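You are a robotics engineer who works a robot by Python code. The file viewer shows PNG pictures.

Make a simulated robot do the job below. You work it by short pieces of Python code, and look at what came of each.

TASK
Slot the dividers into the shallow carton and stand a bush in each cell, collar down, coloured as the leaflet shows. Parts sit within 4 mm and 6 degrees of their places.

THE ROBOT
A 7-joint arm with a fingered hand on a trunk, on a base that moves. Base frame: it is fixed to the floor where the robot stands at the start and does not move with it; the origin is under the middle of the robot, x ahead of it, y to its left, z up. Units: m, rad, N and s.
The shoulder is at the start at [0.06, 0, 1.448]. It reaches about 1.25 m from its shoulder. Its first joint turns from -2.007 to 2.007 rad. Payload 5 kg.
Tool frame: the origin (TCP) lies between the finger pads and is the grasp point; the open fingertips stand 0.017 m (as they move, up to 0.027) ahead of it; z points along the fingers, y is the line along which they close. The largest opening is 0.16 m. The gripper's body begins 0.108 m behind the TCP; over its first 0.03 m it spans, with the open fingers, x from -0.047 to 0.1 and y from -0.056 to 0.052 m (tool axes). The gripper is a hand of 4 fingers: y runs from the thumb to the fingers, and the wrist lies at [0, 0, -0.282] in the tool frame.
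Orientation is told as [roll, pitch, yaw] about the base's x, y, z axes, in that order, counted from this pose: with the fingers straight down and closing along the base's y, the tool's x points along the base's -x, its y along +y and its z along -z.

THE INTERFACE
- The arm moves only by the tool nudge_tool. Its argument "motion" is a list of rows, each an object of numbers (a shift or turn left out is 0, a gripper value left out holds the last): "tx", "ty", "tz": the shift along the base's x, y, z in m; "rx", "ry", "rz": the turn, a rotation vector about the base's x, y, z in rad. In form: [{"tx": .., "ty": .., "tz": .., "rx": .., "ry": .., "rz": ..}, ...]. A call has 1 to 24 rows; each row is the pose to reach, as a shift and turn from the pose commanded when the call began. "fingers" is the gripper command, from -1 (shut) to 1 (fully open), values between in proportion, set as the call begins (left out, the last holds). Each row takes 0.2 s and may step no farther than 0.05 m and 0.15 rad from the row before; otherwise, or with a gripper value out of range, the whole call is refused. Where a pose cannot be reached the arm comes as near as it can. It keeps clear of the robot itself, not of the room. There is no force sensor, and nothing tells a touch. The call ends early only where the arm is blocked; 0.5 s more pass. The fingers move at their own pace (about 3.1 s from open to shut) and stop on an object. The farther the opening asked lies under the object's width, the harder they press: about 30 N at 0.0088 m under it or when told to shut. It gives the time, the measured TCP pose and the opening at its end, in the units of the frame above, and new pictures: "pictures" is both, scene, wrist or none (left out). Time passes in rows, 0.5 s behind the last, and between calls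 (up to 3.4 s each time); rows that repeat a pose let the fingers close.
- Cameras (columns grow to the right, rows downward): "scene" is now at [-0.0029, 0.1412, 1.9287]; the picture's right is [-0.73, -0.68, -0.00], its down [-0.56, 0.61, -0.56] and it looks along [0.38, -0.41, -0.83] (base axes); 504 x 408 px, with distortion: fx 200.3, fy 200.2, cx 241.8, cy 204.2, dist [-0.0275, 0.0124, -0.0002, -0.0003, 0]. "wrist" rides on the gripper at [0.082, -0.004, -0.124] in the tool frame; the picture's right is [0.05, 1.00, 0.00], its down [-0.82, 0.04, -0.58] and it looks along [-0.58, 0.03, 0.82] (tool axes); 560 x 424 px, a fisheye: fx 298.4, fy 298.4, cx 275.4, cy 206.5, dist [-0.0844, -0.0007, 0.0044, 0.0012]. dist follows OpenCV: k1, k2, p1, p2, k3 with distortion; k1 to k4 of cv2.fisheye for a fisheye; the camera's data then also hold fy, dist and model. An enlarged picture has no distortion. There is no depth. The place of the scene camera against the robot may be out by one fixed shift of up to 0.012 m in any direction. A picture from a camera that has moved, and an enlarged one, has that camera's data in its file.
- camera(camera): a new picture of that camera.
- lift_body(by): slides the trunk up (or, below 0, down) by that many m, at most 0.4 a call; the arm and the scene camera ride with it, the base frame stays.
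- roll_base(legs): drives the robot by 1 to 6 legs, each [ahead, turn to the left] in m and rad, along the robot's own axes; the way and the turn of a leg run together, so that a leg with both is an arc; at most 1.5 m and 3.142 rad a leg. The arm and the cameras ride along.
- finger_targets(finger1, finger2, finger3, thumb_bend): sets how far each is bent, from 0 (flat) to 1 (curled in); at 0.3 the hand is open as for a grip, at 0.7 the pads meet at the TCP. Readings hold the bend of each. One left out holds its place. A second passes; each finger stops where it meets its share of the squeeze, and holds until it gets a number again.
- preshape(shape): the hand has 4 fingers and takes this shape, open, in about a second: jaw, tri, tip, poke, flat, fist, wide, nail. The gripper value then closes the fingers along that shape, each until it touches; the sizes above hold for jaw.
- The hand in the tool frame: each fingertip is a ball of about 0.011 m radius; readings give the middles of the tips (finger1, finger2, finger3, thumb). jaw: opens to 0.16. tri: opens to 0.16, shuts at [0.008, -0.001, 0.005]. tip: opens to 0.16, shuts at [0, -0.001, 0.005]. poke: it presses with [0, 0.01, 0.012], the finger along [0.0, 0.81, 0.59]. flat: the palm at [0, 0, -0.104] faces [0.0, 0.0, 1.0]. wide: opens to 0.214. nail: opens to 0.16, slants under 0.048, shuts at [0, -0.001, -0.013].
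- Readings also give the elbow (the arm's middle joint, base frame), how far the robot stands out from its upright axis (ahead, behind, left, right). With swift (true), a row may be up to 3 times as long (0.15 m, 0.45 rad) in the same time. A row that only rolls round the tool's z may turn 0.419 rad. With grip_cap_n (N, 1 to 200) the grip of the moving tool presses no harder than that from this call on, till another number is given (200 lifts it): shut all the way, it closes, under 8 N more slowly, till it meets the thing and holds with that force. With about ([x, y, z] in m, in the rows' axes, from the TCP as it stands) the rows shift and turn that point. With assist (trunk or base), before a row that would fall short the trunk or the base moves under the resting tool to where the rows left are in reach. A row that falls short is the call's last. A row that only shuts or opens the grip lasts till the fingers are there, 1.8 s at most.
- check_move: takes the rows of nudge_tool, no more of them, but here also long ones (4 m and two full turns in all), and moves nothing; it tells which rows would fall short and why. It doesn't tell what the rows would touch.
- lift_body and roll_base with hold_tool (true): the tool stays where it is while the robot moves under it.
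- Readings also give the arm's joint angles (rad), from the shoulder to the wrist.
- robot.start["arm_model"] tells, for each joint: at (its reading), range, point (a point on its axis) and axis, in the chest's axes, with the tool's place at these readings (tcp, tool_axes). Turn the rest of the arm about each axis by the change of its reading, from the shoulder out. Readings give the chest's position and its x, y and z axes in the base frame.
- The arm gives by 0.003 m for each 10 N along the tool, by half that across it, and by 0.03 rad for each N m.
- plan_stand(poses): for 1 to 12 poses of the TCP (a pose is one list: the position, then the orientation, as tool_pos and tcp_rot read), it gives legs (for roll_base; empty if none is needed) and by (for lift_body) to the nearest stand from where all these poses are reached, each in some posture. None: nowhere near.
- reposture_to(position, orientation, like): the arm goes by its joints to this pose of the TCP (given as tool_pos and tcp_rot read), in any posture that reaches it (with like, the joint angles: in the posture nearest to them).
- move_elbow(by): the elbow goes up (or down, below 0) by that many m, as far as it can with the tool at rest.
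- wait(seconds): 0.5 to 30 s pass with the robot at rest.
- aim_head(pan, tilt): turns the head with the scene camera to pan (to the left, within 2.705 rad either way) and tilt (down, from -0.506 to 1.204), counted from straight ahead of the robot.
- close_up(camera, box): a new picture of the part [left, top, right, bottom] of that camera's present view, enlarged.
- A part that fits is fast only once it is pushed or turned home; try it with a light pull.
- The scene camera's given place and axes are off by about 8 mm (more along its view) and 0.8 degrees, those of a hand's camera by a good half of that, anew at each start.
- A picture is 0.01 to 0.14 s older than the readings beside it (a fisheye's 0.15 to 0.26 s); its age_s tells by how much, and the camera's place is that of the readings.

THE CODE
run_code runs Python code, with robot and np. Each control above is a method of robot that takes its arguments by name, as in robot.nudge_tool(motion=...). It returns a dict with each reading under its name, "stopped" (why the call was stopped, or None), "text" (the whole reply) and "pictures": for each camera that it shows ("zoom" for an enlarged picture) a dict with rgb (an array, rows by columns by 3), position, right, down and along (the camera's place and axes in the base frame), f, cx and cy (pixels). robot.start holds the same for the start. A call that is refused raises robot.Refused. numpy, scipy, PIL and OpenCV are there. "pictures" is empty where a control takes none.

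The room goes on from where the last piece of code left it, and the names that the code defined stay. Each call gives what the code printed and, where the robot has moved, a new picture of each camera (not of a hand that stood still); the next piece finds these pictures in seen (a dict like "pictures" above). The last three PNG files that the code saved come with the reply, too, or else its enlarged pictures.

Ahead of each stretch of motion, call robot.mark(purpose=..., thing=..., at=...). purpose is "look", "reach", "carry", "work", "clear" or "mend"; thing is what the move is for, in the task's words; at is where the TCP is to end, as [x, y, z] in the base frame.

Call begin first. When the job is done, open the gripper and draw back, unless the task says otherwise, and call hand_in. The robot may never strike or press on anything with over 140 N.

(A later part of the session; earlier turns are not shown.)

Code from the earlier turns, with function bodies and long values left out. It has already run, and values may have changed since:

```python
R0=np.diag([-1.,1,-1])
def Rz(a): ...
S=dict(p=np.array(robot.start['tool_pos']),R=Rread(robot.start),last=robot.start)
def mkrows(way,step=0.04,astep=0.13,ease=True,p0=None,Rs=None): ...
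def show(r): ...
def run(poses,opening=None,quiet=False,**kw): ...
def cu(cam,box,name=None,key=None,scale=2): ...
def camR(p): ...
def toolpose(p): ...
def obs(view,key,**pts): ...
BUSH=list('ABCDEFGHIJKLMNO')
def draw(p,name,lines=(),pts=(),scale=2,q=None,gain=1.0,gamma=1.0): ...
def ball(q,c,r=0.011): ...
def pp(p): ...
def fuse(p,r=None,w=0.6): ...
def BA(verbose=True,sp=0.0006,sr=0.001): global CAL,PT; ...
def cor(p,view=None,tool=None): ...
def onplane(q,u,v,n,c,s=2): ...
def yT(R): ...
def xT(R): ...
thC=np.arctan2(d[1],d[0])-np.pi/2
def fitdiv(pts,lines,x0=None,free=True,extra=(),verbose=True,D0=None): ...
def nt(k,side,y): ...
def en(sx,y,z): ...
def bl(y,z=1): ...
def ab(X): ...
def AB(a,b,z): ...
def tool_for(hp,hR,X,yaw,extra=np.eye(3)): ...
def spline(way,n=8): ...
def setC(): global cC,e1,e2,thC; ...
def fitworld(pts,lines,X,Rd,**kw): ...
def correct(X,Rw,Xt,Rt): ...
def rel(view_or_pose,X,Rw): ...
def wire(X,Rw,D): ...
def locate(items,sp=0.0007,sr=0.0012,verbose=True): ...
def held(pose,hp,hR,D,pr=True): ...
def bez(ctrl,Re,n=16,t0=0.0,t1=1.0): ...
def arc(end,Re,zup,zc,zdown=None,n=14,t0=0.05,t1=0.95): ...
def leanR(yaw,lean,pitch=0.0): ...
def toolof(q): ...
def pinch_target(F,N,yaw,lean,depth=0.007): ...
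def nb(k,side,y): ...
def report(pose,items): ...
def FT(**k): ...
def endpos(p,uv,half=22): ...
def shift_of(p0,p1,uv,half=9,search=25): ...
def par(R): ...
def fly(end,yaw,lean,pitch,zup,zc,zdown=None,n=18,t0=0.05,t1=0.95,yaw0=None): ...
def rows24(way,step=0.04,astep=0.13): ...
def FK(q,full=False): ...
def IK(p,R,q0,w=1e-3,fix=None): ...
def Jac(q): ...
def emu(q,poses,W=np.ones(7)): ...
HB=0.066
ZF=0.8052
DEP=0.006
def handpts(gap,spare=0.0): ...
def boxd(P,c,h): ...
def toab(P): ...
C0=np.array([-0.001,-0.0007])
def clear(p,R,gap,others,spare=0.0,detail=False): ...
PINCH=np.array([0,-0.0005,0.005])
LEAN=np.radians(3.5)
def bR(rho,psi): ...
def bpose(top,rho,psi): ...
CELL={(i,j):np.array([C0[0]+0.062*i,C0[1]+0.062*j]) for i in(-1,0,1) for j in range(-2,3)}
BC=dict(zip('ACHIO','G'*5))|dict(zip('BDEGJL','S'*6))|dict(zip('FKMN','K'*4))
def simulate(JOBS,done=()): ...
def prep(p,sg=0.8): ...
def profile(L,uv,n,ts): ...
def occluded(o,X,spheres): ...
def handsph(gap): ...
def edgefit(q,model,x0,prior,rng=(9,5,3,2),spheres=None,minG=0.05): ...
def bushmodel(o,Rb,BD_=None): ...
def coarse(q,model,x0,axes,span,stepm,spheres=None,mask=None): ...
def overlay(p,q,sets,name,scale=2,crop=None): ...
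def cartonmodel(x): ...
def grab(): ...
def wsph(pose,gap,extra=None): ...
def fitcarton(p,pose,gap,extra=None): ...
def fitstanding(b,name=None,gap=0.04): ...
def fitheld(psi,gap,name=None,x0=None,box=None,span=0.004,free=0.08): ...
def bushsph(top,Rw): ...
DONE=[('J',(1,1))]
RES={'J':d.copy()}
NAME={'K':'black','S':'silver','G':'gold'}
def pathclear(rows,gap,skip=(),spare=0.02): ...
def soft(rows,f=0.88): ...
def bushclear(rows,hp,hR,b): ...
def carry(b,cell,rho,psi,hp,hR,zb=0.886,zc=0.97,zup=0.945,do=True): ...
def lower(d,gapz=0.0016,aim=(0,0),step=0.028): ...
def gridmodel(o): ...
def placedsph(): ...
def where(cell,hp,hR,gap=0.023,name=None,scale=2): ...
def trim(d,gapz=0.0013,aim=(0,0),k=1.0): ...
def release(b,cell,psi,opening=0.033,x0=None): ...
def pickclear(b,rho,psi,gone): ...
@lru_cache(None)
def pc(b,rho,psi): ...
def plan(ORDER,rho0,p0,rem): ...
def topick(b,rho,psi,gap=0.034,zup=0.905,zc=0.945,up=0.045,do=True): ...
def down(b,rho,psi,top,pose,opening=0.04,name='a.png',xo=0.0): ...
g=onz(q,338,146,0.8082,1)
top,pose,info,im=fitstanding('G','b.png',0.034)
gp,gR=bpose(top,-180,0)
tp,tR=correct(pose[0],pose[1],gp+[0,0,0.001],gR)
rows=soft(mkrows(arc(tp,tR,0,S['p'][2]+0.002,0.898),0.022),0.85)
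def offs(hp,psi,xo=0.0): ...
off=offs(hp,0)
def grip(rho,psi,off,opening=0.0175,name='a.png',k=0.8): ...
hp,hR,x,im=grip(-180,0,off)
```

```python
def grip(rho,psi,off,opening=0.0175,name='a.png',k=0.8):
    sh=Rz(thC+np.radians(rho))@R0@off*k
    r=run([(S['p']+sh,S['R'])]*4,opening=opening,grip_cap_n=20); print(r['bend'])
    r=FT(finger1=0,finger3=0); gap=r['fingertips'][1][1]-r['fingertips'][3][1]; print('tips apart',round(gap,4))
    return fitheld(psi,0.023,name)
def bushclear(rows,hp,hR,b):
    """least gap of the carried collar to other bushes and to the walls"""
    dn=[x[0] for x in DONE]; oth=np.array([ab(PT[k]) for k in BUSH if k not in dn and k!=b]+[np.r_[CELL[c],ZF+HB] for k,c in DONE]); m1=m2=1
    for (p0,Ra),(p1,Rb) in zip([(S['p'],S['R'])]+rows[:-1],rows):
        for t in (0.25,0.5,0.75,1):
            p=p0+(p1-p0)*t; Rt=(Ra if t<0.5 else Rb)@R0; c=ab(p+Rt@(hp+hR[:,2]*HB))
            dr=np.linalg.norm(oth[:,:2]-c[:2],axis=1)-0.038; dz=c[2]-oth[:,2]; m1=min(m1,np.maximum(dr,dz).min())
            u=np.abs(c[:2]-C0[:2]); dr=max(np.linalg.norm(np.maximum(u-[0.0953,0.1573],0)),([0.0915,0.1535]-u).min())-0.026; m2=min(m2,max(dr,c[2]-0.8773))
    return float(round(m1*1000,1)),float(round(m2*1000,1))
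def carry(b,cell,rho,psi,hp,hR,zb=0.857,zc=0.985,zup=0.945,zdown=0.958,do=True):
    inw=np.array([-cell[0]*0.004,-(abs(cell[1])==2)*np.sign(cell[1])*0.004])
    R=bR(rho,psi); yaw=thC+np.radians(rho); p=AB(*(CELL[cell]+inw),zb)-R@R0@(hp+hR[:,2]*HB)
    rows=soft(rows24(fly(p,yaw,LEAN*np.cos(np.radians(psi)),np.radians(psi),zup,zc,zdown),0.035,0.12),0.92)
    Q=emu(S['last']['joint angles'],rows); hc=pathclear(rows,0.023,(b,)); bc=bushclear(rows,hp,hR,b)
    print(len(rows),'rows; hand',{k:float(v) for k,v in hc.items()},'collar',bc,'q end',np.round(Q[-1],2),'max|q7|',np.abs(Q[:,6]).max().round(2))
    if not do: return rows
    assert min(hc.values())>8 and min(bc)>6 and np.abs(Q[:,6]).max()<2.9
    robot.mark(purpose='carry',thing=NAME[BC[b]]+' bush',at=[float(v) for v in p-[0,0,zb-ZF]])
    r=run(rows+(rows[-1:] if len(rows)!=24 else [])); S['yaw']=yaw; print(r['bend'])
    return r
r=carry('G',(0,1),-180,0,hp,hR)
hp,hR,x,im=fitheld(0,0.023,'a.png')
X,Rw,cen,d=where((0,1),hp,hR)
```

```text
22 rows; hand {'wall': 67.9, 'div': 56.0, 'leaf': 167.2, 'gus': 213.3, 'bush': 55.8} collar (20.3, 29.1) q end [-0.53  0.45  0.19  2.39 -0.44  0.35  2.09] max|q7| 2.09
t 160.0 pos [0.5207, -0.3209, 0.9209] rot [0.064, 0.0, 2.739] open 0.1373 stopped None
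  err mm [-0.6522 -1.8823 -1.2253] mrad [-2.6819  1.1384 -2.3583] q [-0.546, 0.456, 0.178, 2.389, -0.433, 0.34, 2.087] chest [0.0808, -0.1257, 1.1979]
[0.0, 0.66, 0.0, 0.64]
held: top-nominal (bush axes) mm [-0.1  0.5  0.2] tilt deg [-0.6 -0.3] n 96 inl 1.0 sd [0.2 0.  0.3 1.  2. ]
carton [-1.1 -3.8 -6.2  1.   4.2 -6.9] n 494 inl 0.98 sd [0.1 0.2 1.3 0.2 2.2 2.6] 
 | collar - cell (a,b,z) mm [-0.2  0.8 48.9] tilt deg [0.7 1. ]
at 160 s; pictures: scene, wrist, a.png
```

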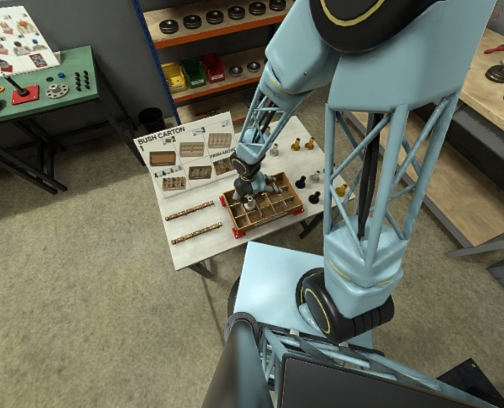

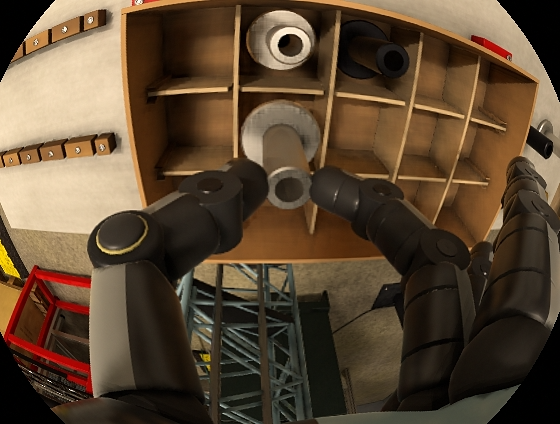

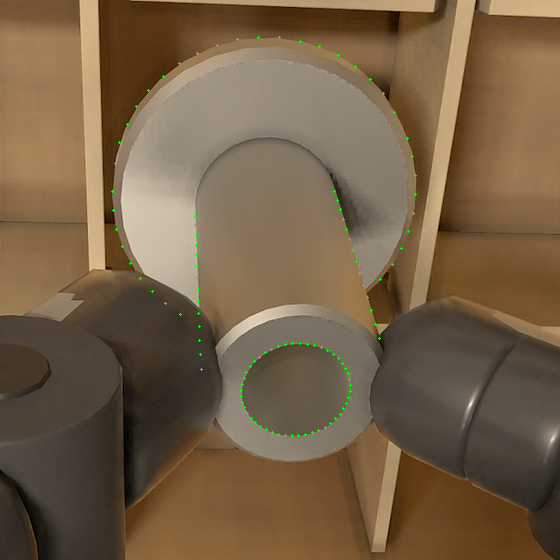

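```python
def lower(d,gapz=0.0013,aim=(0,0)):
    sh=Rz(thC)@np.array([aim[0]-d[0],aim[1]-d[1],0]); dz=d[2]-gapz; room=d[2]-0.0438
    z1=max(0.0,room-0.003) if np.linalg.norm(sh)>0.0015 else max(0.006,room)
    zs=[z1]+[z1+(dz-z1)*f for f in (0.33,0.72,0.95,1,1)]
    return run([(S['p']+sh-[0,0,z],S['R']) for z in zs])
assert np.abs(d[:2]).max()<0.007
r=lower(d)
hp2,hR2,x2,im=fitheld(0,0.023,'a.png',x0=x,span=0.001)
X,Rw,cen,d=where((0,1),hp2,hR2)
```

```text
t 161.3 pos [0.5202, -0.3206, 0.872] rot [0.064, -0.001, 2.739] open 0.1373 stopped None
  err mm [-1.0619 -0.798  -2.5528] mrad [-2.2912  2.0589 -2.3569] q [-0.63, 0.564, 0.082, 2.382, -0.478, 0.232, 2.136] chest [0.081, -0.1256, 1.1979]
held: top-nominal (bush axes) mm [-0.   0.5  0.1] tilt deg [-0.6 -0.3] n 84 inl 1.0 sd [0.2 0.  0.3 1.1 2.5]
carton [-1.7 -2.6 -5.7 -0.9  3.5 -7.7] n 401 inl 0.99 sd [0.1 0.1 1.3 0.1 1.9 2. ] 
 | collar - cell (a,b,z) mm [ 0.3 -0.4  2.8] tilt deg [0.9 0.9]
at 161 s; pictures: scene, wrist, a.png
```

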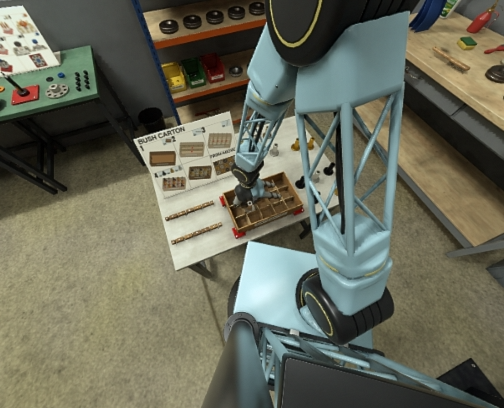

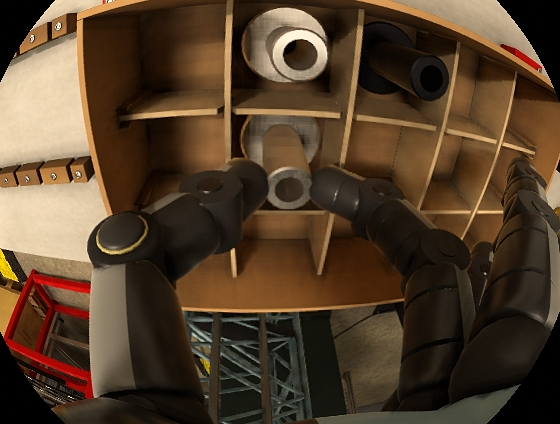

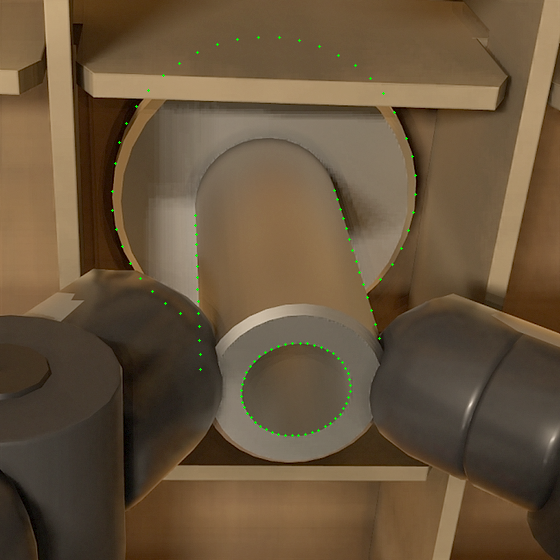

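```python
def release(b,cell,psi,opening=0.033,x0=None,dz=0.0):
    robot.mark(purpose='clear',thing=NAME[BC[b]]+' bush',at=[float(v) for v in S['p']+[0,0,0.05]])
    r=run([(S['p']-[0,0,dz],S['R'])],opening=opening); print(r['bend'])
    hp,hR,x,im=fitheld(psi,opening+0.002,'b.png',x0=x0,span=0.002,free=0.006)
    X,Rw,cen,d=where(cell,hp,hR,opening+0.002)
    DONE.append((b,cell)); RES[b]=d.copy(); return d
d=release('G',(0,1),0,dz=0.001)
assert np.hypot(*d[:2])<0.003 and abs(d[2])<0.002
rows=topick('D',-225,28,do=False)
# corner clearances for different ways of holding
oth=[np.r_[CELL[c],ZF+HB] for k,c in DONE]
for ps in (24,28,32,36):
  for xo in (0,0.002):
    s=''
    for gap in (0.023,0.026,0.029):
        p,R=bpose(AB(*(CELL[(1,-2)]+np.array([-0.001,0.001])),ZF+HB+0.0015),-225,ps); p=p-Rz(thC+np.radians(-225))@R0@np.array([xo,0,0])
        P,Rr=handpts(gap,0.02); W=toab(p+P@(R@R0).T)-[C0[0],C0[1],0]
        D_=np.min([boxd(W,np.array(c),np.array(h))-Rr for c,h in [((0.0935,0,0.84),(0.002,0.1575,0.0373)),((0,-0.1555,0.84),(0.095,0.002,0.0373))]],0).reshape(-1,9).min(1)
        s+=' | gap %.3f '%gap+' '.join('%.1f'%(v*1000) for v in D_[[0,1,3,4,5,6,9]])
    print(ps,xo,s)
```

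```text
t 162.0 pos [0.5205, -0.3205, 0.8715] rot [0.064, 0.0, 2.739] open 0.0259 stopped None
  err mm [-0.7619 -0.698  -2.0528] mrad [-2.6819  1.1384 -2.3583] q [-0.634, 0.565, 0.079, 2.382, -0.48, 0.229, 2.138] chest [0.0808, -0.1256, 1.198]
[0.0, 0.65, 0.0, 0.64]
held: top-nominal (bush axes) mm [-0.1  0.7  0.8] tilt deg [-0.  -0.2] n 96 inl 0.95 sd [0.2 0.  0.2 1.1 2.6]
carton [-1.5 -2.4 -5.5  0.6  3.7 -7.1] n 418 inl 0.99 sd [0.1 0.1 1.3 0.1 1.8 1.9] 
 | collar - cell (a,b,z) mm [0.6 0.  0.1] tilt deg [0.6 0.3]
13 rows; clear {'wall': 39.8, 'div': 30.7, 'leaf': 96.2, 'gus': 134.2, 'bush': 13.5} q end [-0.7   0.77 -0.4   1.91 -0.35  0.14  2.54] max|q7| 2.54 min q4 1.91
24 0  | gap 0.023 3.1 1.4 2.9 1.3 21.7 51.2 8.5 | gap 0.026 2.3 0.8 1.9 0.5 21.6 51.2 8.5 | gap 0.029 1.4 0.2 0.9 -0.2 21.4 51.2 8.5
24 0.002  | gap 0.023 4.5 2.5 4.3 2.4 21.9 50.2 7.4 | gap 0.026 3.6 1.9 3.3 1.6 21.8 50.2 7.4 | gap 0.029 2.8 1.3 2.3 0.9 21.6 50.2 7.4
28 0  | gap 0.023 3.5 1.6 3.5 1.8 20.6 49.8 6.3 | gap 0.026 2.7 1.0 2.5 1.0 20.4 49.8 6.3 | gap 0.029 1.8 0.4 1.5 0.3 20.2 49.8 6.3
28 0.002  | gap 0.023 4.9 2.8 4.9 3.0 20.9 48.9 5.1 | gap 0.026 4.0 2.1 3.9 2.2 20.7 48.9 5.1 | gap 0.029 3.2 1.5 2.9 1.4 20.5 48.9 5.1
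32 0  | gap 0.023 3.9 1.9 3.9 2.3 19.5 48.3 3.4 | gap 0.026 3.1 1.2 2.8 1.5 19.2 48.3 3.4 | gap 0.029 2.2 0.5 1.7 0.7 18.9 48.3 3.4
32 0.002  | gap 0.023 5.3 3.1 5.3 3.6 19.9 47.4 3.2 | gap 0.026 4.5 2.4 4.2 2.7 19.6 47.4 3.2 | gap 0.029 3.6 1.7 3.2 1.9 19.3 47.4 3.2
36 0  | gap 0.023 4.3 2.1 3.9 2.9 18.3 46.6 -0.3 | gap 0.026 3.5 1.4 2.8 2.0 18.0 46.6 -0.3 | gap 0.029 2.6 0.7 1.8 1.2 17.7 46.6 -0.3
36 0.002  | gap 0.023 5.7 3.3 5.3 4.1 18.9 45.8 -0.5 | gap 0.026 4.9 2.6 4.3 3.3 18.6 45.8 -0.5 | gap 0.029 4.0 1.9 3.2 2.5 18.2 45.8 -0.5
at 162 s; pictures: scene, wrist, b.png
```

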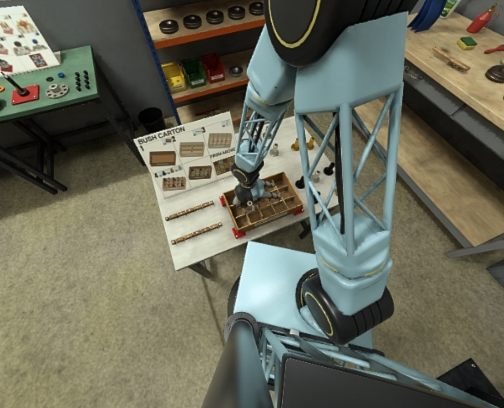

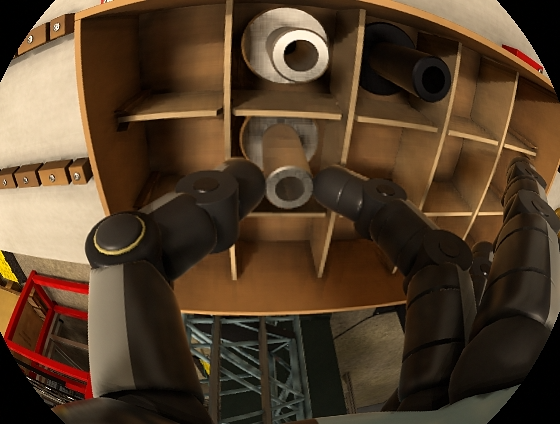

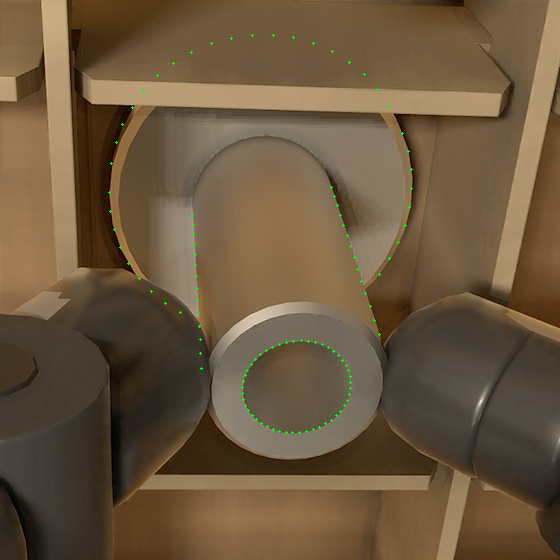

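```python
r=topick('D',-225,28)
top,pose,info,im=fitstanding('D','a.png',0.034)
```

```text
13 rows; clear {'wall': 39.8, 'div': 30.7, 'leaf': 96.2, 'gus': 134.2, 'bush': 13.5} q end [-0.7   0.77 -0.4   1.91 -0.35  0.14  2.54] max|q7| 2.54 min q4 1.91
t 165.2 pos [0.6603, -0.6655, 0.9108] rot [0.059, 0.488, 1.982] open 0.0343 stopped None
  err mm [-0.2592 -2.2152  0.2306] mrad [ 0.6589 -1.7073 -1.6464] q [-0.705, 0.771, -0.407, 1.909, -0.34, 0.138, 2.529] chest [0.0807, -0.1259, 1.1979]
D seen minus stored mm [-1.7  0.2  0.4] n 81 inl 1.0
at 165 s; pictures: scene, wrist, a.png
```

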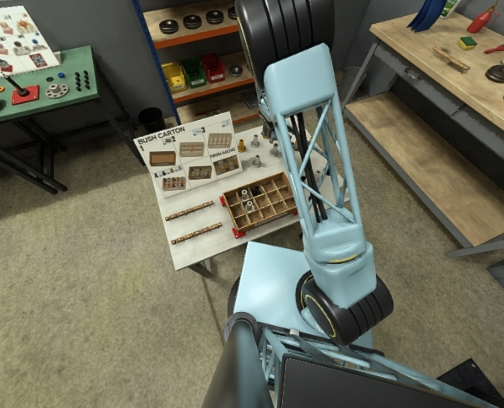

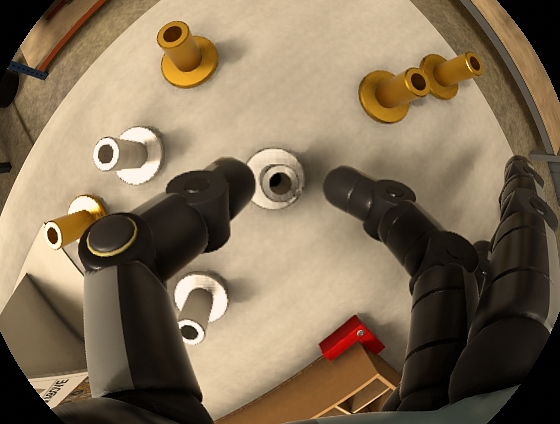

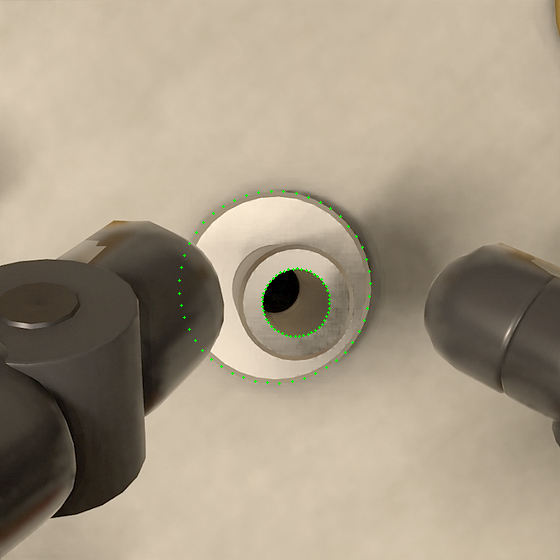

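```python
off=down('D',-225,28,top,pose,xo=0.0015); print(off*1000)
```

```text
t 166.2 pos [0.659, -0.6606, 0.8651] rot [0.063, 0.49, 1.983] open 0.0385 stopped None
  err mm [ 0.5083 -0.9224 -1.598 ] mrad [-2.3116 -0.9457 -3.8898] q [-0.73, 0.855, -0.429, 1.908, -0.307, 0.068, 2.541] chest [0.081, -0.1257, 1.1979]
held: top-nominal (bush axes) mm [1.6 1.1 0.8] tilt deg [0.1 0. ] n 76 inl 0.99 sd [0.2 0.  0.3 1.6 1.1]
[0.1209 1.1421 0.8066]
at 166 s; pictures: scene, wrist, a.png
```

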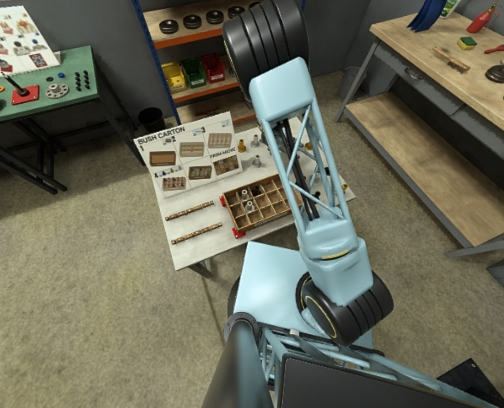

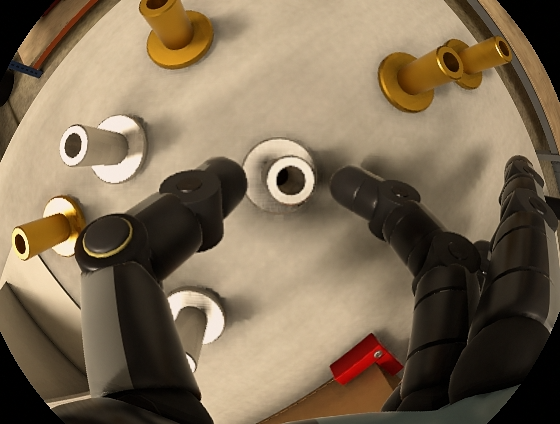

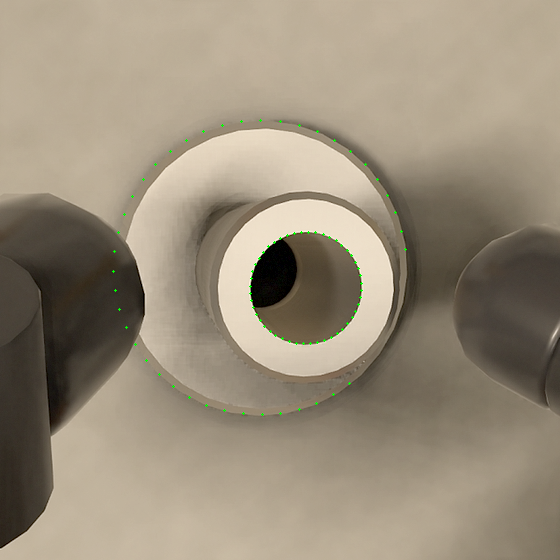

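```python
off[2]=0.0002
hp,hR,x,im=grip(-225,28,off)
rows=carry('D',(1,-2),-225,28,hp,hR,do=False)
print(np.round(emu(S['last']['joint angles'],rows),2))
```

```text
t 168.1 pos [0.6584, -0.6611, 0.8653] rot [0.063, 0.49, 1.983] open 0.0205 stopped None
  err mm [ 0.7186 -0.9895 -1.238 ] mrad [-2.3116 -0.9457 -3.8898] q [-0.726, 0.857, -0.428, 1.904, -0.307, 0.068, 2.539] chest [0.0809, -0.1257, 1.1978]
[0.23, 0.66, 0.22, 0.65]
t 169.1 tips [[0.0298, 0.1229, -0.0128], [-0.0002, 0.0191, 0.0057], [-0.0298, 0.12, -0.0106], [0.0, -0.0222, 0.0037]] [0.03, 0.66, 0.06, 0.64] None
tips apart 0.0413
held: top-nominal (bush axes) mm [ 0.1  0.6 -1.3] tilt deg [ 0.1 -0.1] n 69 inl 1.0 sd [0.2 0.  0.3 2.3 1.3]
12 rows; hand {'wall': 30.5, 'div': 54.6, 'leaf': 111.5, 'gus': 148.7, 'bush': 68.8} collar (61.6, 5.8) q end [-1.14  0.65 -0.74  2.45 -0.32 -0.16  2.65] max|q7| 2.65
[[-0.72  0.81 -0.42  1.92 -0.32  0.1   2.53]
 [-0.71  0.75 -0.41  1.92 -0.33  0.15  2.51]
 [-0.72  0.68 -0.41  1.94 -0.33  0.19  2.49]
 [-0.77  0.63 -0.45  2.02 -0.35  0.17  2.51]
 [-0.83  0.59 -0.51  2.11 -0.36  0.14  2.53]
 [-0.91  0.56 -0.57  2.2  -0.36  0.1   2.56]
 [-1.    0.53 -0.65  2.28 -0.37  0.06  2.58]
 [-1.08  0.52 -0.72  2.36 -0.36  0.01  2.6 ]
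 [-1.17  0.53 -0.78  2.44 -0.35 -0.05  2.62]
 [-1.15  0.61 -0.76  2.45 -0.33 -0.13  2.64]
 [-1.14  0.64 -0.74  2.45 -0.32 -0.16  2.65]
 [-1.14  0.65 -0.74  2.45 -0.32 -0.16  2.65]]
at 169 s; pictures: scene, wrist, a.png
```

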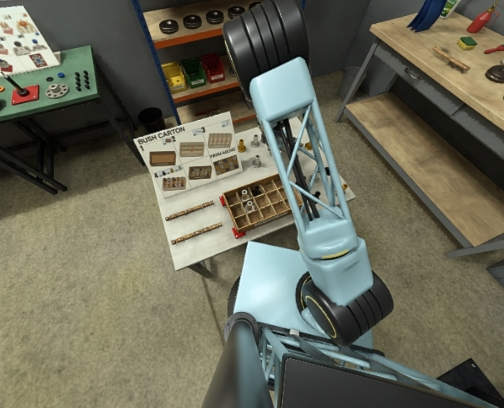

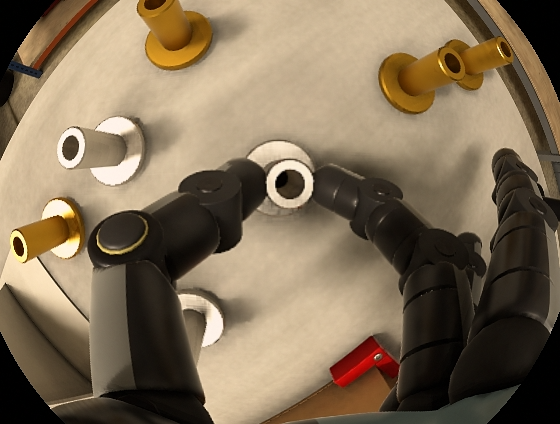

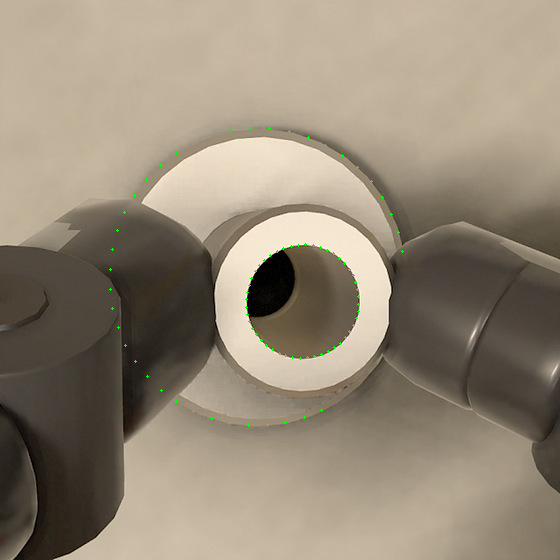

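```python
r=carry('D',(1,-2),-225,28,hp,hR,zc=0.992,zdown=0.968)
hp,hR,x,im=fitheld(28,0.023,'a.png')
X,Rw,cen,d=where((1,-2),hp,hR,name='b.png')
```

```text
13 rows; hand {'wall': 30.5, 'div': 54.6, 'leaf': 111.2, 'gus': 148.2, 'bush': 68.0} collar (61.6, 7.5) q end [-1.14  0.65 -0.74  2.45 -0.33 -0.16  2.66] max|q7| 2.66
t 172.2 pos [0.5021, -0.5095, 0.918] rot [0.063, 0.49, 1.983] open 0.1355 stopped None
  err mm [-0.0434 -2.3158 -2.1536] mrad [-2.5898  0.7256 -2.5234] q [-1.122, 0.651, -0.726, 2.45, -0.269, -0.169, 2.595] chest [0.0809, -0.1256, 1.198]
[0.02, 0.66, 0.05, 0.64]
held: top-nominal (bush axes) mm [ 0.2  0.6 -1.1] tilt deg [ 0.5 -0.2] n 73 inl 0.99 sd [0.2 0.  0.2 1.8 1.1]
carton [-2.  -1.6 -1.5 -0.6 -0.6  3.5] n 319 inl 0.96 sd [0.2 0.2 1.3 0.3 3.5 4.2] 
 | collar - cell (a,b,z) mm [-1.9  2.9 50.6] tilt deg [-0.5 -0.4]
at 172 s; pictures: scene, wrist, a.png, b.png
```

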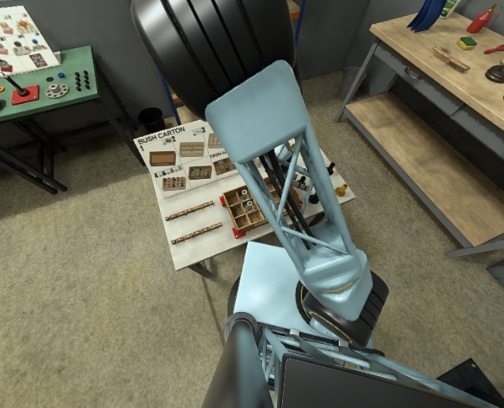

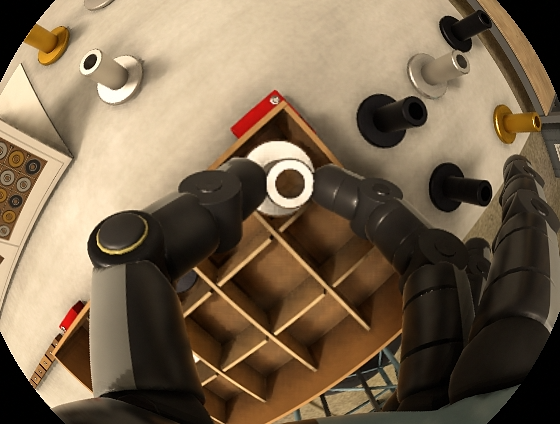

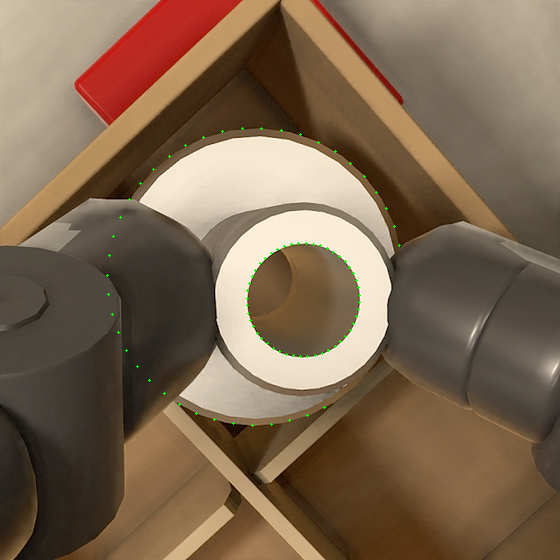

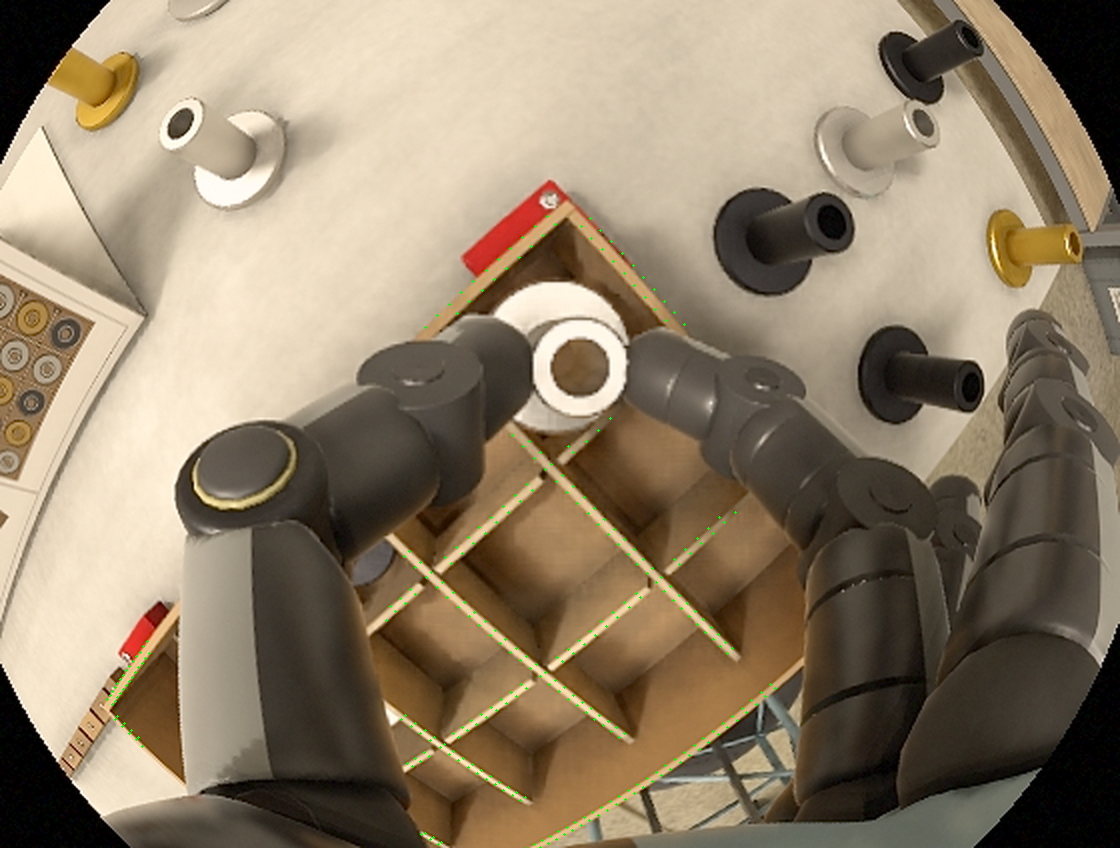

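```python
def handgap(cell,d,hp,hR,gap,dz=0.0,dab=(0,0)):
    """gaps of finger, thumb and spare fingers to the walls, with the collar at d from the cell"""
    Rt=S['R']@R0; p=AB(cell[0]*0.062+d[0]+dab[0],cell[1]*0.062+d[1]+dab[1],ZF+d[2]+dz)-Rt@(hp+hR[:,2]*HB)
    P,Rr=handpts(gap,0.04); W=toab(p+P@Rt.T)
    D_=np.min([boxd(W,np.array(c),np.array(h))-Rr for c,h in [((0.0935,0,0.84),(0.002,0.1575,0.0373)),((-0.0935,0,0.84),(0.002,0.1575,0.0373)),((0,0.1555,0.84),(0.095,0.002,0.0373)),((0,-0.1555,0.84),(0.095,0.002,0.0373))]],0).reshape(-1,9).min(1)*1000
    return dict(finger=round(float(D_[:3].min()),1),thumb=round(float(D_[3:6].min()),1),spare=round(float(D_[[6,9]].min()),1))
aim=(-0.0012,0.0012)
for z in (0.02,0.012,0.006,0.003): print(z,handgap((1,-2),np.r_[aim,z],hp,hR,0.023),handgap((1,-2),np.r_[aim,z],hp,hR,0.027))
r=lower(d,gapz=0.016,aim=aim)
hp,hR,x,im=fitheld(28,0.023,'a.png',x0=x,span=0.001)
X,Rw,cen,d=where((1,-2),hp,hR); print(handgap((1,-2),d,hp,hR,0.023))
```

```text
0.02 {'finger': 8.0, 'thumb': 5.3, 'spare': 17.0} {'finger': 6.8, 'thumb': 4.0, 'spare': 17.0}
0.012 {'finger': 5.9, 'thumb': 4.0, 'spare': 10.5} {'finger': 4.7, 'thumb': 2.6, 'spare': 10.5}
0.006 {'finger': 4.0, 'thumb': 3.8, 'spare': 6.5} {'finger': 3.3, 'thumb': 2.4, 'spare': 6.5}
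0.003 {'finger': 2.0, 'thumb': 2.2, 'spare': 4.9} {'finger': 1.2, 'thumb': 1.1, 'spare': 4.9}
t 173.6 pos [0.501, -0.5093, 0.8842] rot [0.063, 0.49, 1.983] open 0.1355 stopped None
  err mm [-1.1028 -0.2373 -1.3087] mrad [-2.5898  0.7256 -2.5234] q [-1.091, 0.738, -0.681, 2.44, -0.232, -0.243, 2.601] chest [0.081, -0.1255, 1.198]
held: top-nominal (bush axes) mm [ 0.2  0.7 -1. ] tilt deg [0.5 0.2] n 72 inl 1.0 sd [0.2 0.  0.2 1.7 1.1]
carton [-1.8 -1.6 -1.2 -0.4 -0.3  0.2] n 289 inl 0.99 sd [0.1 0.2 1.1 0.3 3.4 4.3] 
 | collar - cell (a,b,z) mm [-1.9  2.8 15.9] tilt deg [-0.5 -0.1]
{'finger': 8.7, 'thumb': 5.1, 'spare': 12.5}
at 174 s; pictures: scene, wrist, a.png
```

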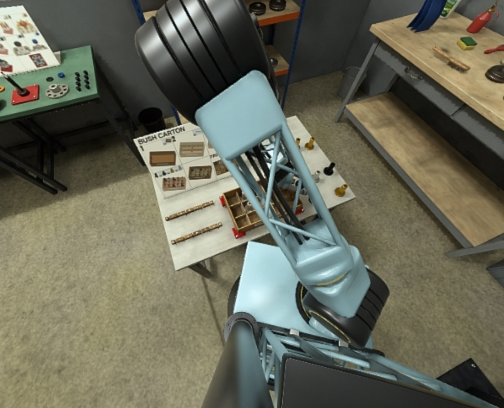

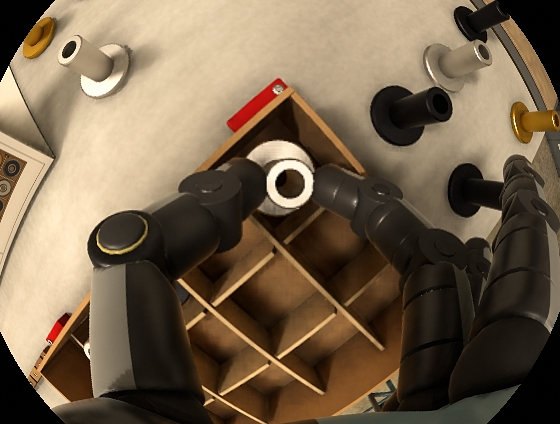

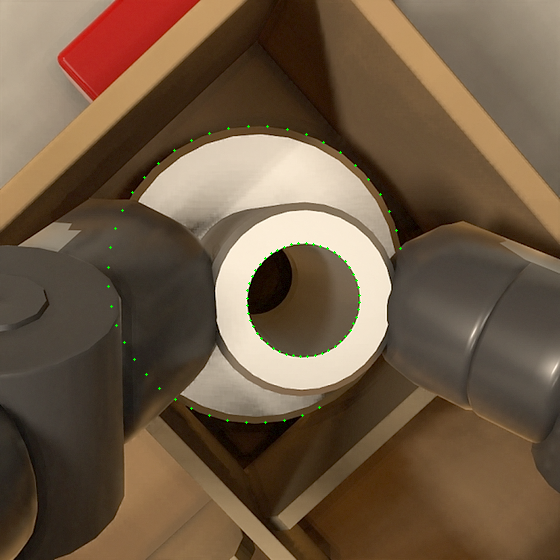

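```python
def final(d,gapz,aim=(0,0),k=1.0):
    sh=Rz(thC)@np.array([(aim[0]-d[0])*k,(aim[1]-d[1])*k,0]); dz=d[2]-gapz
    return [(S['p']+sh*g-[0,0,dz*f],S['R']) for g,f in ((0.8,0.45),(1,0.85),(1,1),(1,1))]
rows=final(d,0.0032,(-0.0013,0.0011)); pcl=pathclear(rows,0.027,('D',),0.05); print(pcl); assert pcl['bush']>4
r=run(rows)
hp,hR,x,im=fitheld(28,0.023,'a.png',x0=x,span=0.001)
X,Rw,cen,d=where((1,-2),hp,hR); print(handgap((1,-2),d,hp,hR,0.023),handgap((1,-2),d,hp,hR,0.027))
```

```text
{'wall': np.float64(1.8), 'div': np.float64(7.2), 'leaf': np.float64(160.3), 'gus': np.float64(220.2), 'bush': np.float64(36.6)}
t 174.5 pos [0.5026, -0.5116, 0.8723] rot [0.063, 0.489, 1.985] open 0.1355 stopped None
  err mm [ 0.6328 -0.7407 -0.5573] mrad [-1.6752  1.1257 -0.5226] q [-1.077, 0.768, -0.665, 2.431, -0.222, -0.264, 2.601] chest [0.081, -0.1254, 1.198]
held: top-nominal (bush axes) mm [ 0.3  0.6 -0.9] tilt deg [ 0.5 -0.1] n 73 inl 1.0 sd [0.1 0.  0.2 1.7 1. ]
carton [-1.1 -1.5 -1.2 -0.6 -1.5  0.1] n 253 inl 1.0 sd [0.1 0.2 1.2 0.4 3.9 4.5] 
 | collar - cell (a,b,z) mm [-1.3  1.7  3.5] tilt deg [-0.3 -0.5]
{'finger': 2.9, 'thumb': 2.7, 'spare': 4.8} {'finger': 2.1, 'thumb': 1.7, 'spare': 4.8}
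at 175 s; pictures: scene, wrist, a.png
```

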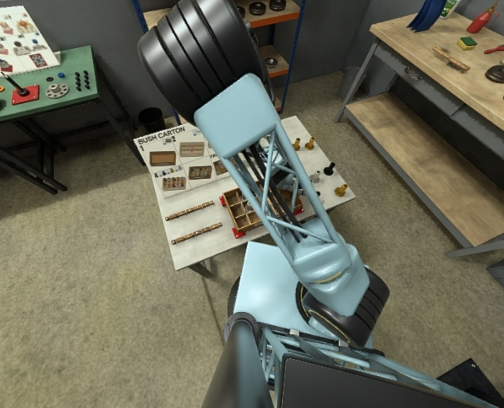

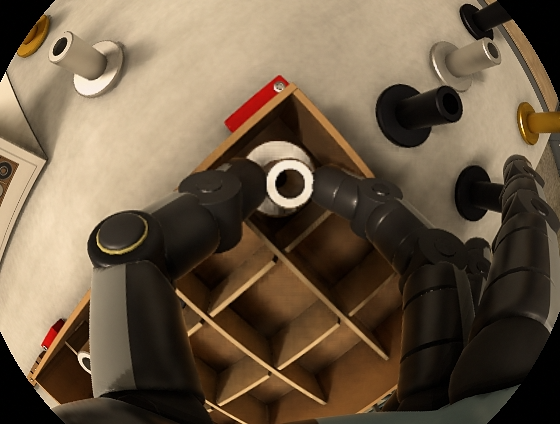

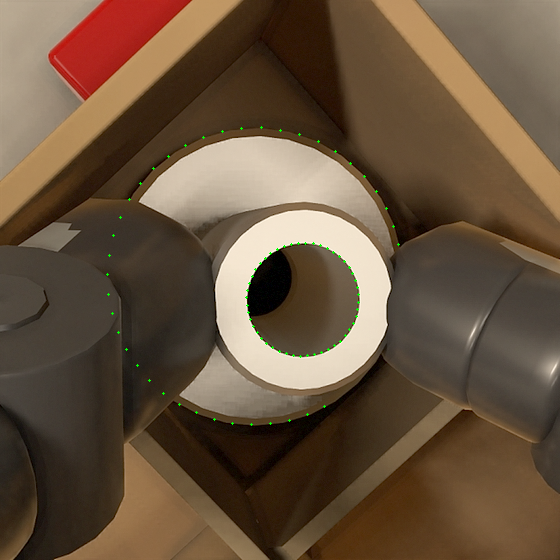

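```python
def release(b,cell,psi,opening=0.033,x0=None,dz=0.0):
    robot.mark(purpose='clear',thing=NAME[BC[b]]+' bush',at=[float(v) for v in S['p']+[0,0,0.05]])
    r=run([(S['p']-[0,0,dz],S['R'])]*(3 if dz else 1),opening=opening); print(r['bend'],r['fingertips'])
    hp,hR,x,im=fitheld(psi,opening+0.002,'b.png',x0=x0,span=0.002,free=0.006)
    X,Rw,cen,d=where(cell,hp,hR,opening+0.002)
    DONE.append((b,cell)); RES[b]=d.copy(); return d
d=release('D',(1,-2),28,0.0265,x0=x,dz=0.001)
```

```text
t 175.6 pos [0.5022, -0.5111, 0.8727] rot [0.065, 0.49, 1.984] open 0.0244 stopped None
  err mm [ 0.2328 -0.2407  0.8427] mrad [-3.2997  2.3411 -2.4628] q [-1.079, 0.77, -0.667, 2.433, -0.22, -0.264, 2.599] chest [0.0809, -0.1255, 1.198]
[0.02, 0.65, 0.04, 0.63] [[0.0304, 0.1236, -0.0144], [0.0001, 0.0199, 0.0058], [-0.0301, 0.1216, -0.0127], [-0.0003, -0.0247, 0.004]]
held: top-nominal (bush axes) mm [ 1.4 -0.2  1.2] tilt deg [ 0.1 -0.1] n 77 inl 1.0 sd [0.1 0.  0.2 1.5 1. ]
carton [-1.7 -1.9 -0.7 -0.4 -0.6  8.1] n 272 inl 0.95 sd [0.1 0.2 1.2 0.3 4.  4.2] 
 | collar - cell (a,b,z) mm [0.2 1.3 2.1] tilt deg [-0.4  0. ]
at 176 s; pictures: scene, wrist, b.png
```

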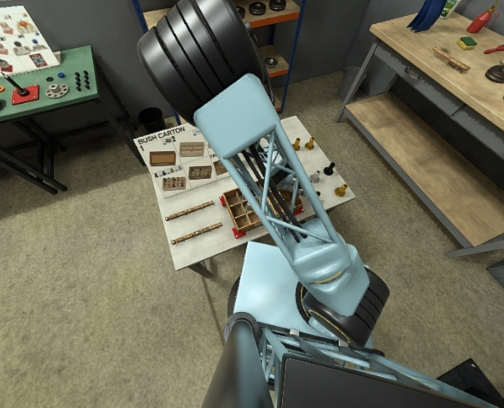

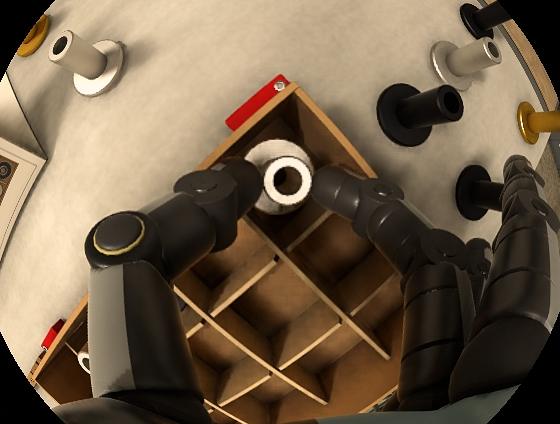

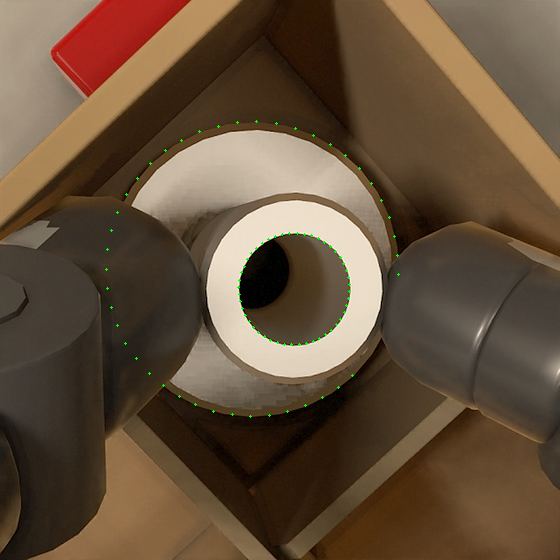

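```python
def topick(b,rho,psi,gap=0.034,zup=0.905,zc=0.945,up=0.045,do=True,corner=None):
    gp,gR=bpose(PT[b],rho,psi); yaw=thC+np.radians(rho); pre=[]; keep=S['p'].copy()
    if corner:
        inw=Rz(thC)@np.array([-corner[0],-np.sign(corner[1]),0])/2**0.5
        pre=[(keep+inw*0.0015+[0,0,0.002],S['R']),(keep+inw*0.004+[0,0,0.012],S['R'])]; S['p']=pre[-1][0]
    try: rows=pre+soft(rows24(fly(gp+[0,0,up],yaw,LEAN*np.cos(np.radians(psi)),np.radians(psi),zup,zc,None),0.04,0.125))
    finally: S['p']=keep
    Q=emu(S['last']['joint angles'],rows); pcl=pathclear(rows[len(pre):],gap); print(len(rows),'rows; clear',{k:float(v) for k,v in pcl.items()},'q end',np.round(Q[-1],2),'max|q7|',np.abs(Q[:,6]).max().round(2),'min q4',Q[:,3].min().round(2))
    if not do: return rows
    assert min(pcl.values())>4 and np.abs(Q[:,6]).max()<2.9
    robot.mark(purpose='reach',thing=NAME[BC[b]]+' bush',at=[float(v) for v in gp])
    r=run(rows,0.0298 if corner else None); S['yaw']=yaw; return r
r=topick('I',-180,0,gap=0.03,corner=(1,-2))
top,pose,info,im=fitstanding('I','a.png',0.03)
```

```text
14 rows; clear {'wall': 18.3, 'div': 41.5, 'leaf': 176.6, 'gus': 223.9, 'bush': 21.6} q end [ 0.3   0.97  0.54  1.42 -0.65  0.9   1.42] max|q7| 2.6 min q4 1.42
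t 179.8 pos [0.5504, -0.8363, 0.9104] rot [0.065, 0.0, 2.741] open 0.029 stopped None
  err mm [ 1.0319  1.9421 -0.7489] mrad [-3.6039  1.5255 -0.3583] q [0.122, 0.913, 0.255, 1.429, -0.354, 0.813, 1.246] chest [0.0807, -0.1266, 1.1962]
I seen minus stored mm [-0.5  0.1  1. ] n 110 inl 0.99
at 180 s; pictures: scene, wrist, a.png
```

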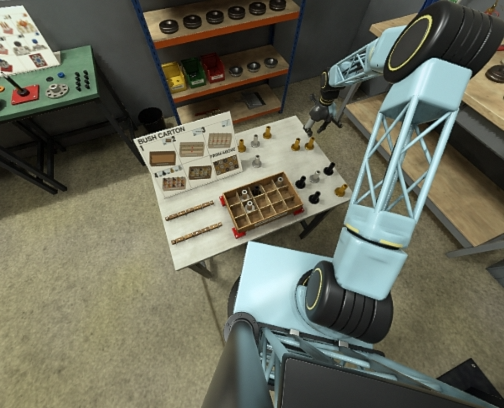

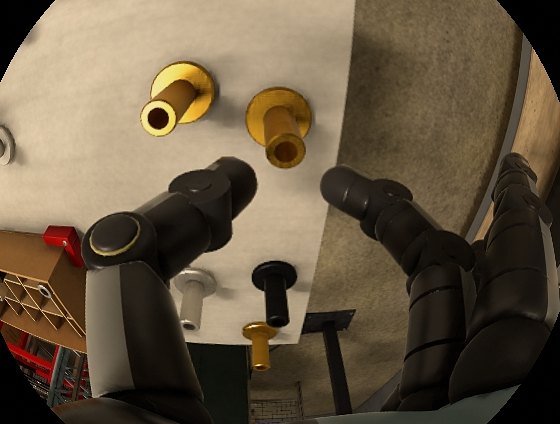

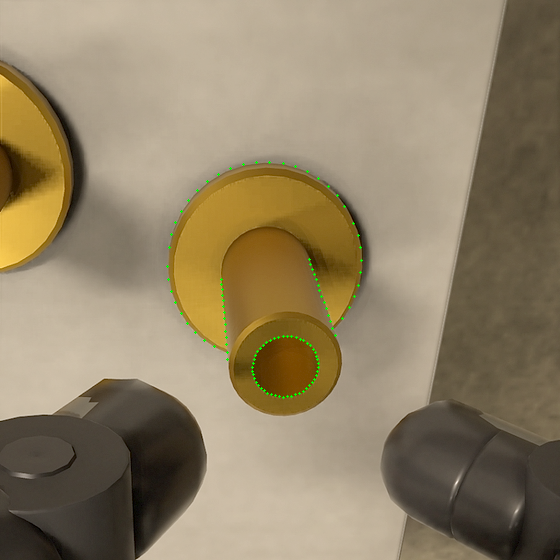

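```python
def pick_and_carry(b,cell,r1,r2,psi,top,pose,xo=0.0,**kw):
    off=down(b,r1,psi,top,pose,xo=xo,name='b.png')
    assert abs(off[0])<0.0035 and abs(off[1])<0.004 and abs(off[2])<0.0035, off
    hp,hR,x,im=grip(r1,psi,off,name=None)
    f=S['last']['fingertips']; assert 0.038<f[1][1]-f[3][1]<0.0435 and abs(offs(hp,psi)[0])<0.003 and offs(hp,psi)[2]<0.002
    r=carry(b,cell,r2,psi,hp,hR,**dict(dict(zc=0.99,zdown=0.966),**kw))
    hp,hR,x,im=fitheld(psi,0.023,'a.png')
    X,Rw,cen,d=where(cell,hp,hR); return hp,hR,x,d
hp,hR,x,d=pick_and_carry('I',(1,-1),-180,-180,0,top,pose)
```

```text
t 180.9 pos [0.5477, -0.8417, 0.8682] rot [0.054, 0.0, 2.74] open 0.0391 stopped None
  err mm [ 0.4297 -0.9265 -1.1183] mrad [ 3.6904 -1.4149 -1.8262] q [0.133, 0.976, 0.258, 1.412, -0.374, 0.775, 1.25] chest [0.0808, -0.1269, 1.1967]
held: top-nominal (bush axes) mm [ 0.5 -2.4  2.3] tilt deg [-0.2 -0.2] n 112 inl 0.97 sd [0.1 0.  0.2 1.  1.6]
t 182.8 pos [0.5507, -0.8399, 0.866] rot [0.054, 0.002, 2.74] open 0.0211 stopped None
  err mm [ 2.3275 -0.7494 -1.4633] mrad [ 2.9103 -3.2564 -1.8223] q [0.129, 0.977, 0.257, 1.414, -0.374, 0.771, 1.253] chest [0.0807, -0.1269, 1.1966]
[0.23, 0.66, 0.23, 0.64]
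t 183.8 tips [[0.029, 0.1189, -0.0096], [0.0002, 0.0192, 0.0062], [-0.0306, 0.124, -0.0138], [0.0, -0.0228, 0.0038]] [0.06, 0.66, 0.02, 0.64] None
tips apart 0.042
held: top-nominal (bush axes) mm [-0.7  0.3 -1.7] tilt deg [ 0.6 -0.4] n 94 inl 0.97 sd [0.2 0.  0.3 1.1 2.1]
17 rows; hand {'wall': 37.9, 'div': 54.2, 'leaf': 164.6, 'gus': 204.1, 'bush': 37.9} collar (23.3, 7.3) q end [-0.24  0.52  0.23  2.24 -0.44  0.42  1.81] max|q7| 1.81
t 187.5 pos [0.5269, -0.4563, 0.9198] rot [0.057, 0.001, 2.74] open 0.1309 stopped None
  err mm [ 0.5967  0.626  -0.5018] mrad [ 3.3722 -2.5155 -1.3563] q [-0.244, 0.524, 0.225, 2.241, -0.433, 0.412, 1.81] chest [0.0809, -0.1268, 1.1965]
[0.05, 0.66, 0.0, 0.64]
held: top-nominal (bush axes) mm [-0.5  0.3 -1.6] tilt deg [ 0.5 -0.6] n 96 inl 0.94 sd [0.2 0.  0.3 1.1 2. ]
carton [ 0.  -2.7 -1.2 -0.9  0.4 -1.3] n 465 inl 0.93 sd [0.1 0.2 1.2 0.3 2.2 2.6] 
 | collar - cell (a,b,z) mm [-4.5  3.2 51.8] tilt deg [ 0.7 -0.8]
at 188 s; pictures: scene, wrist, b.png, a.png
```

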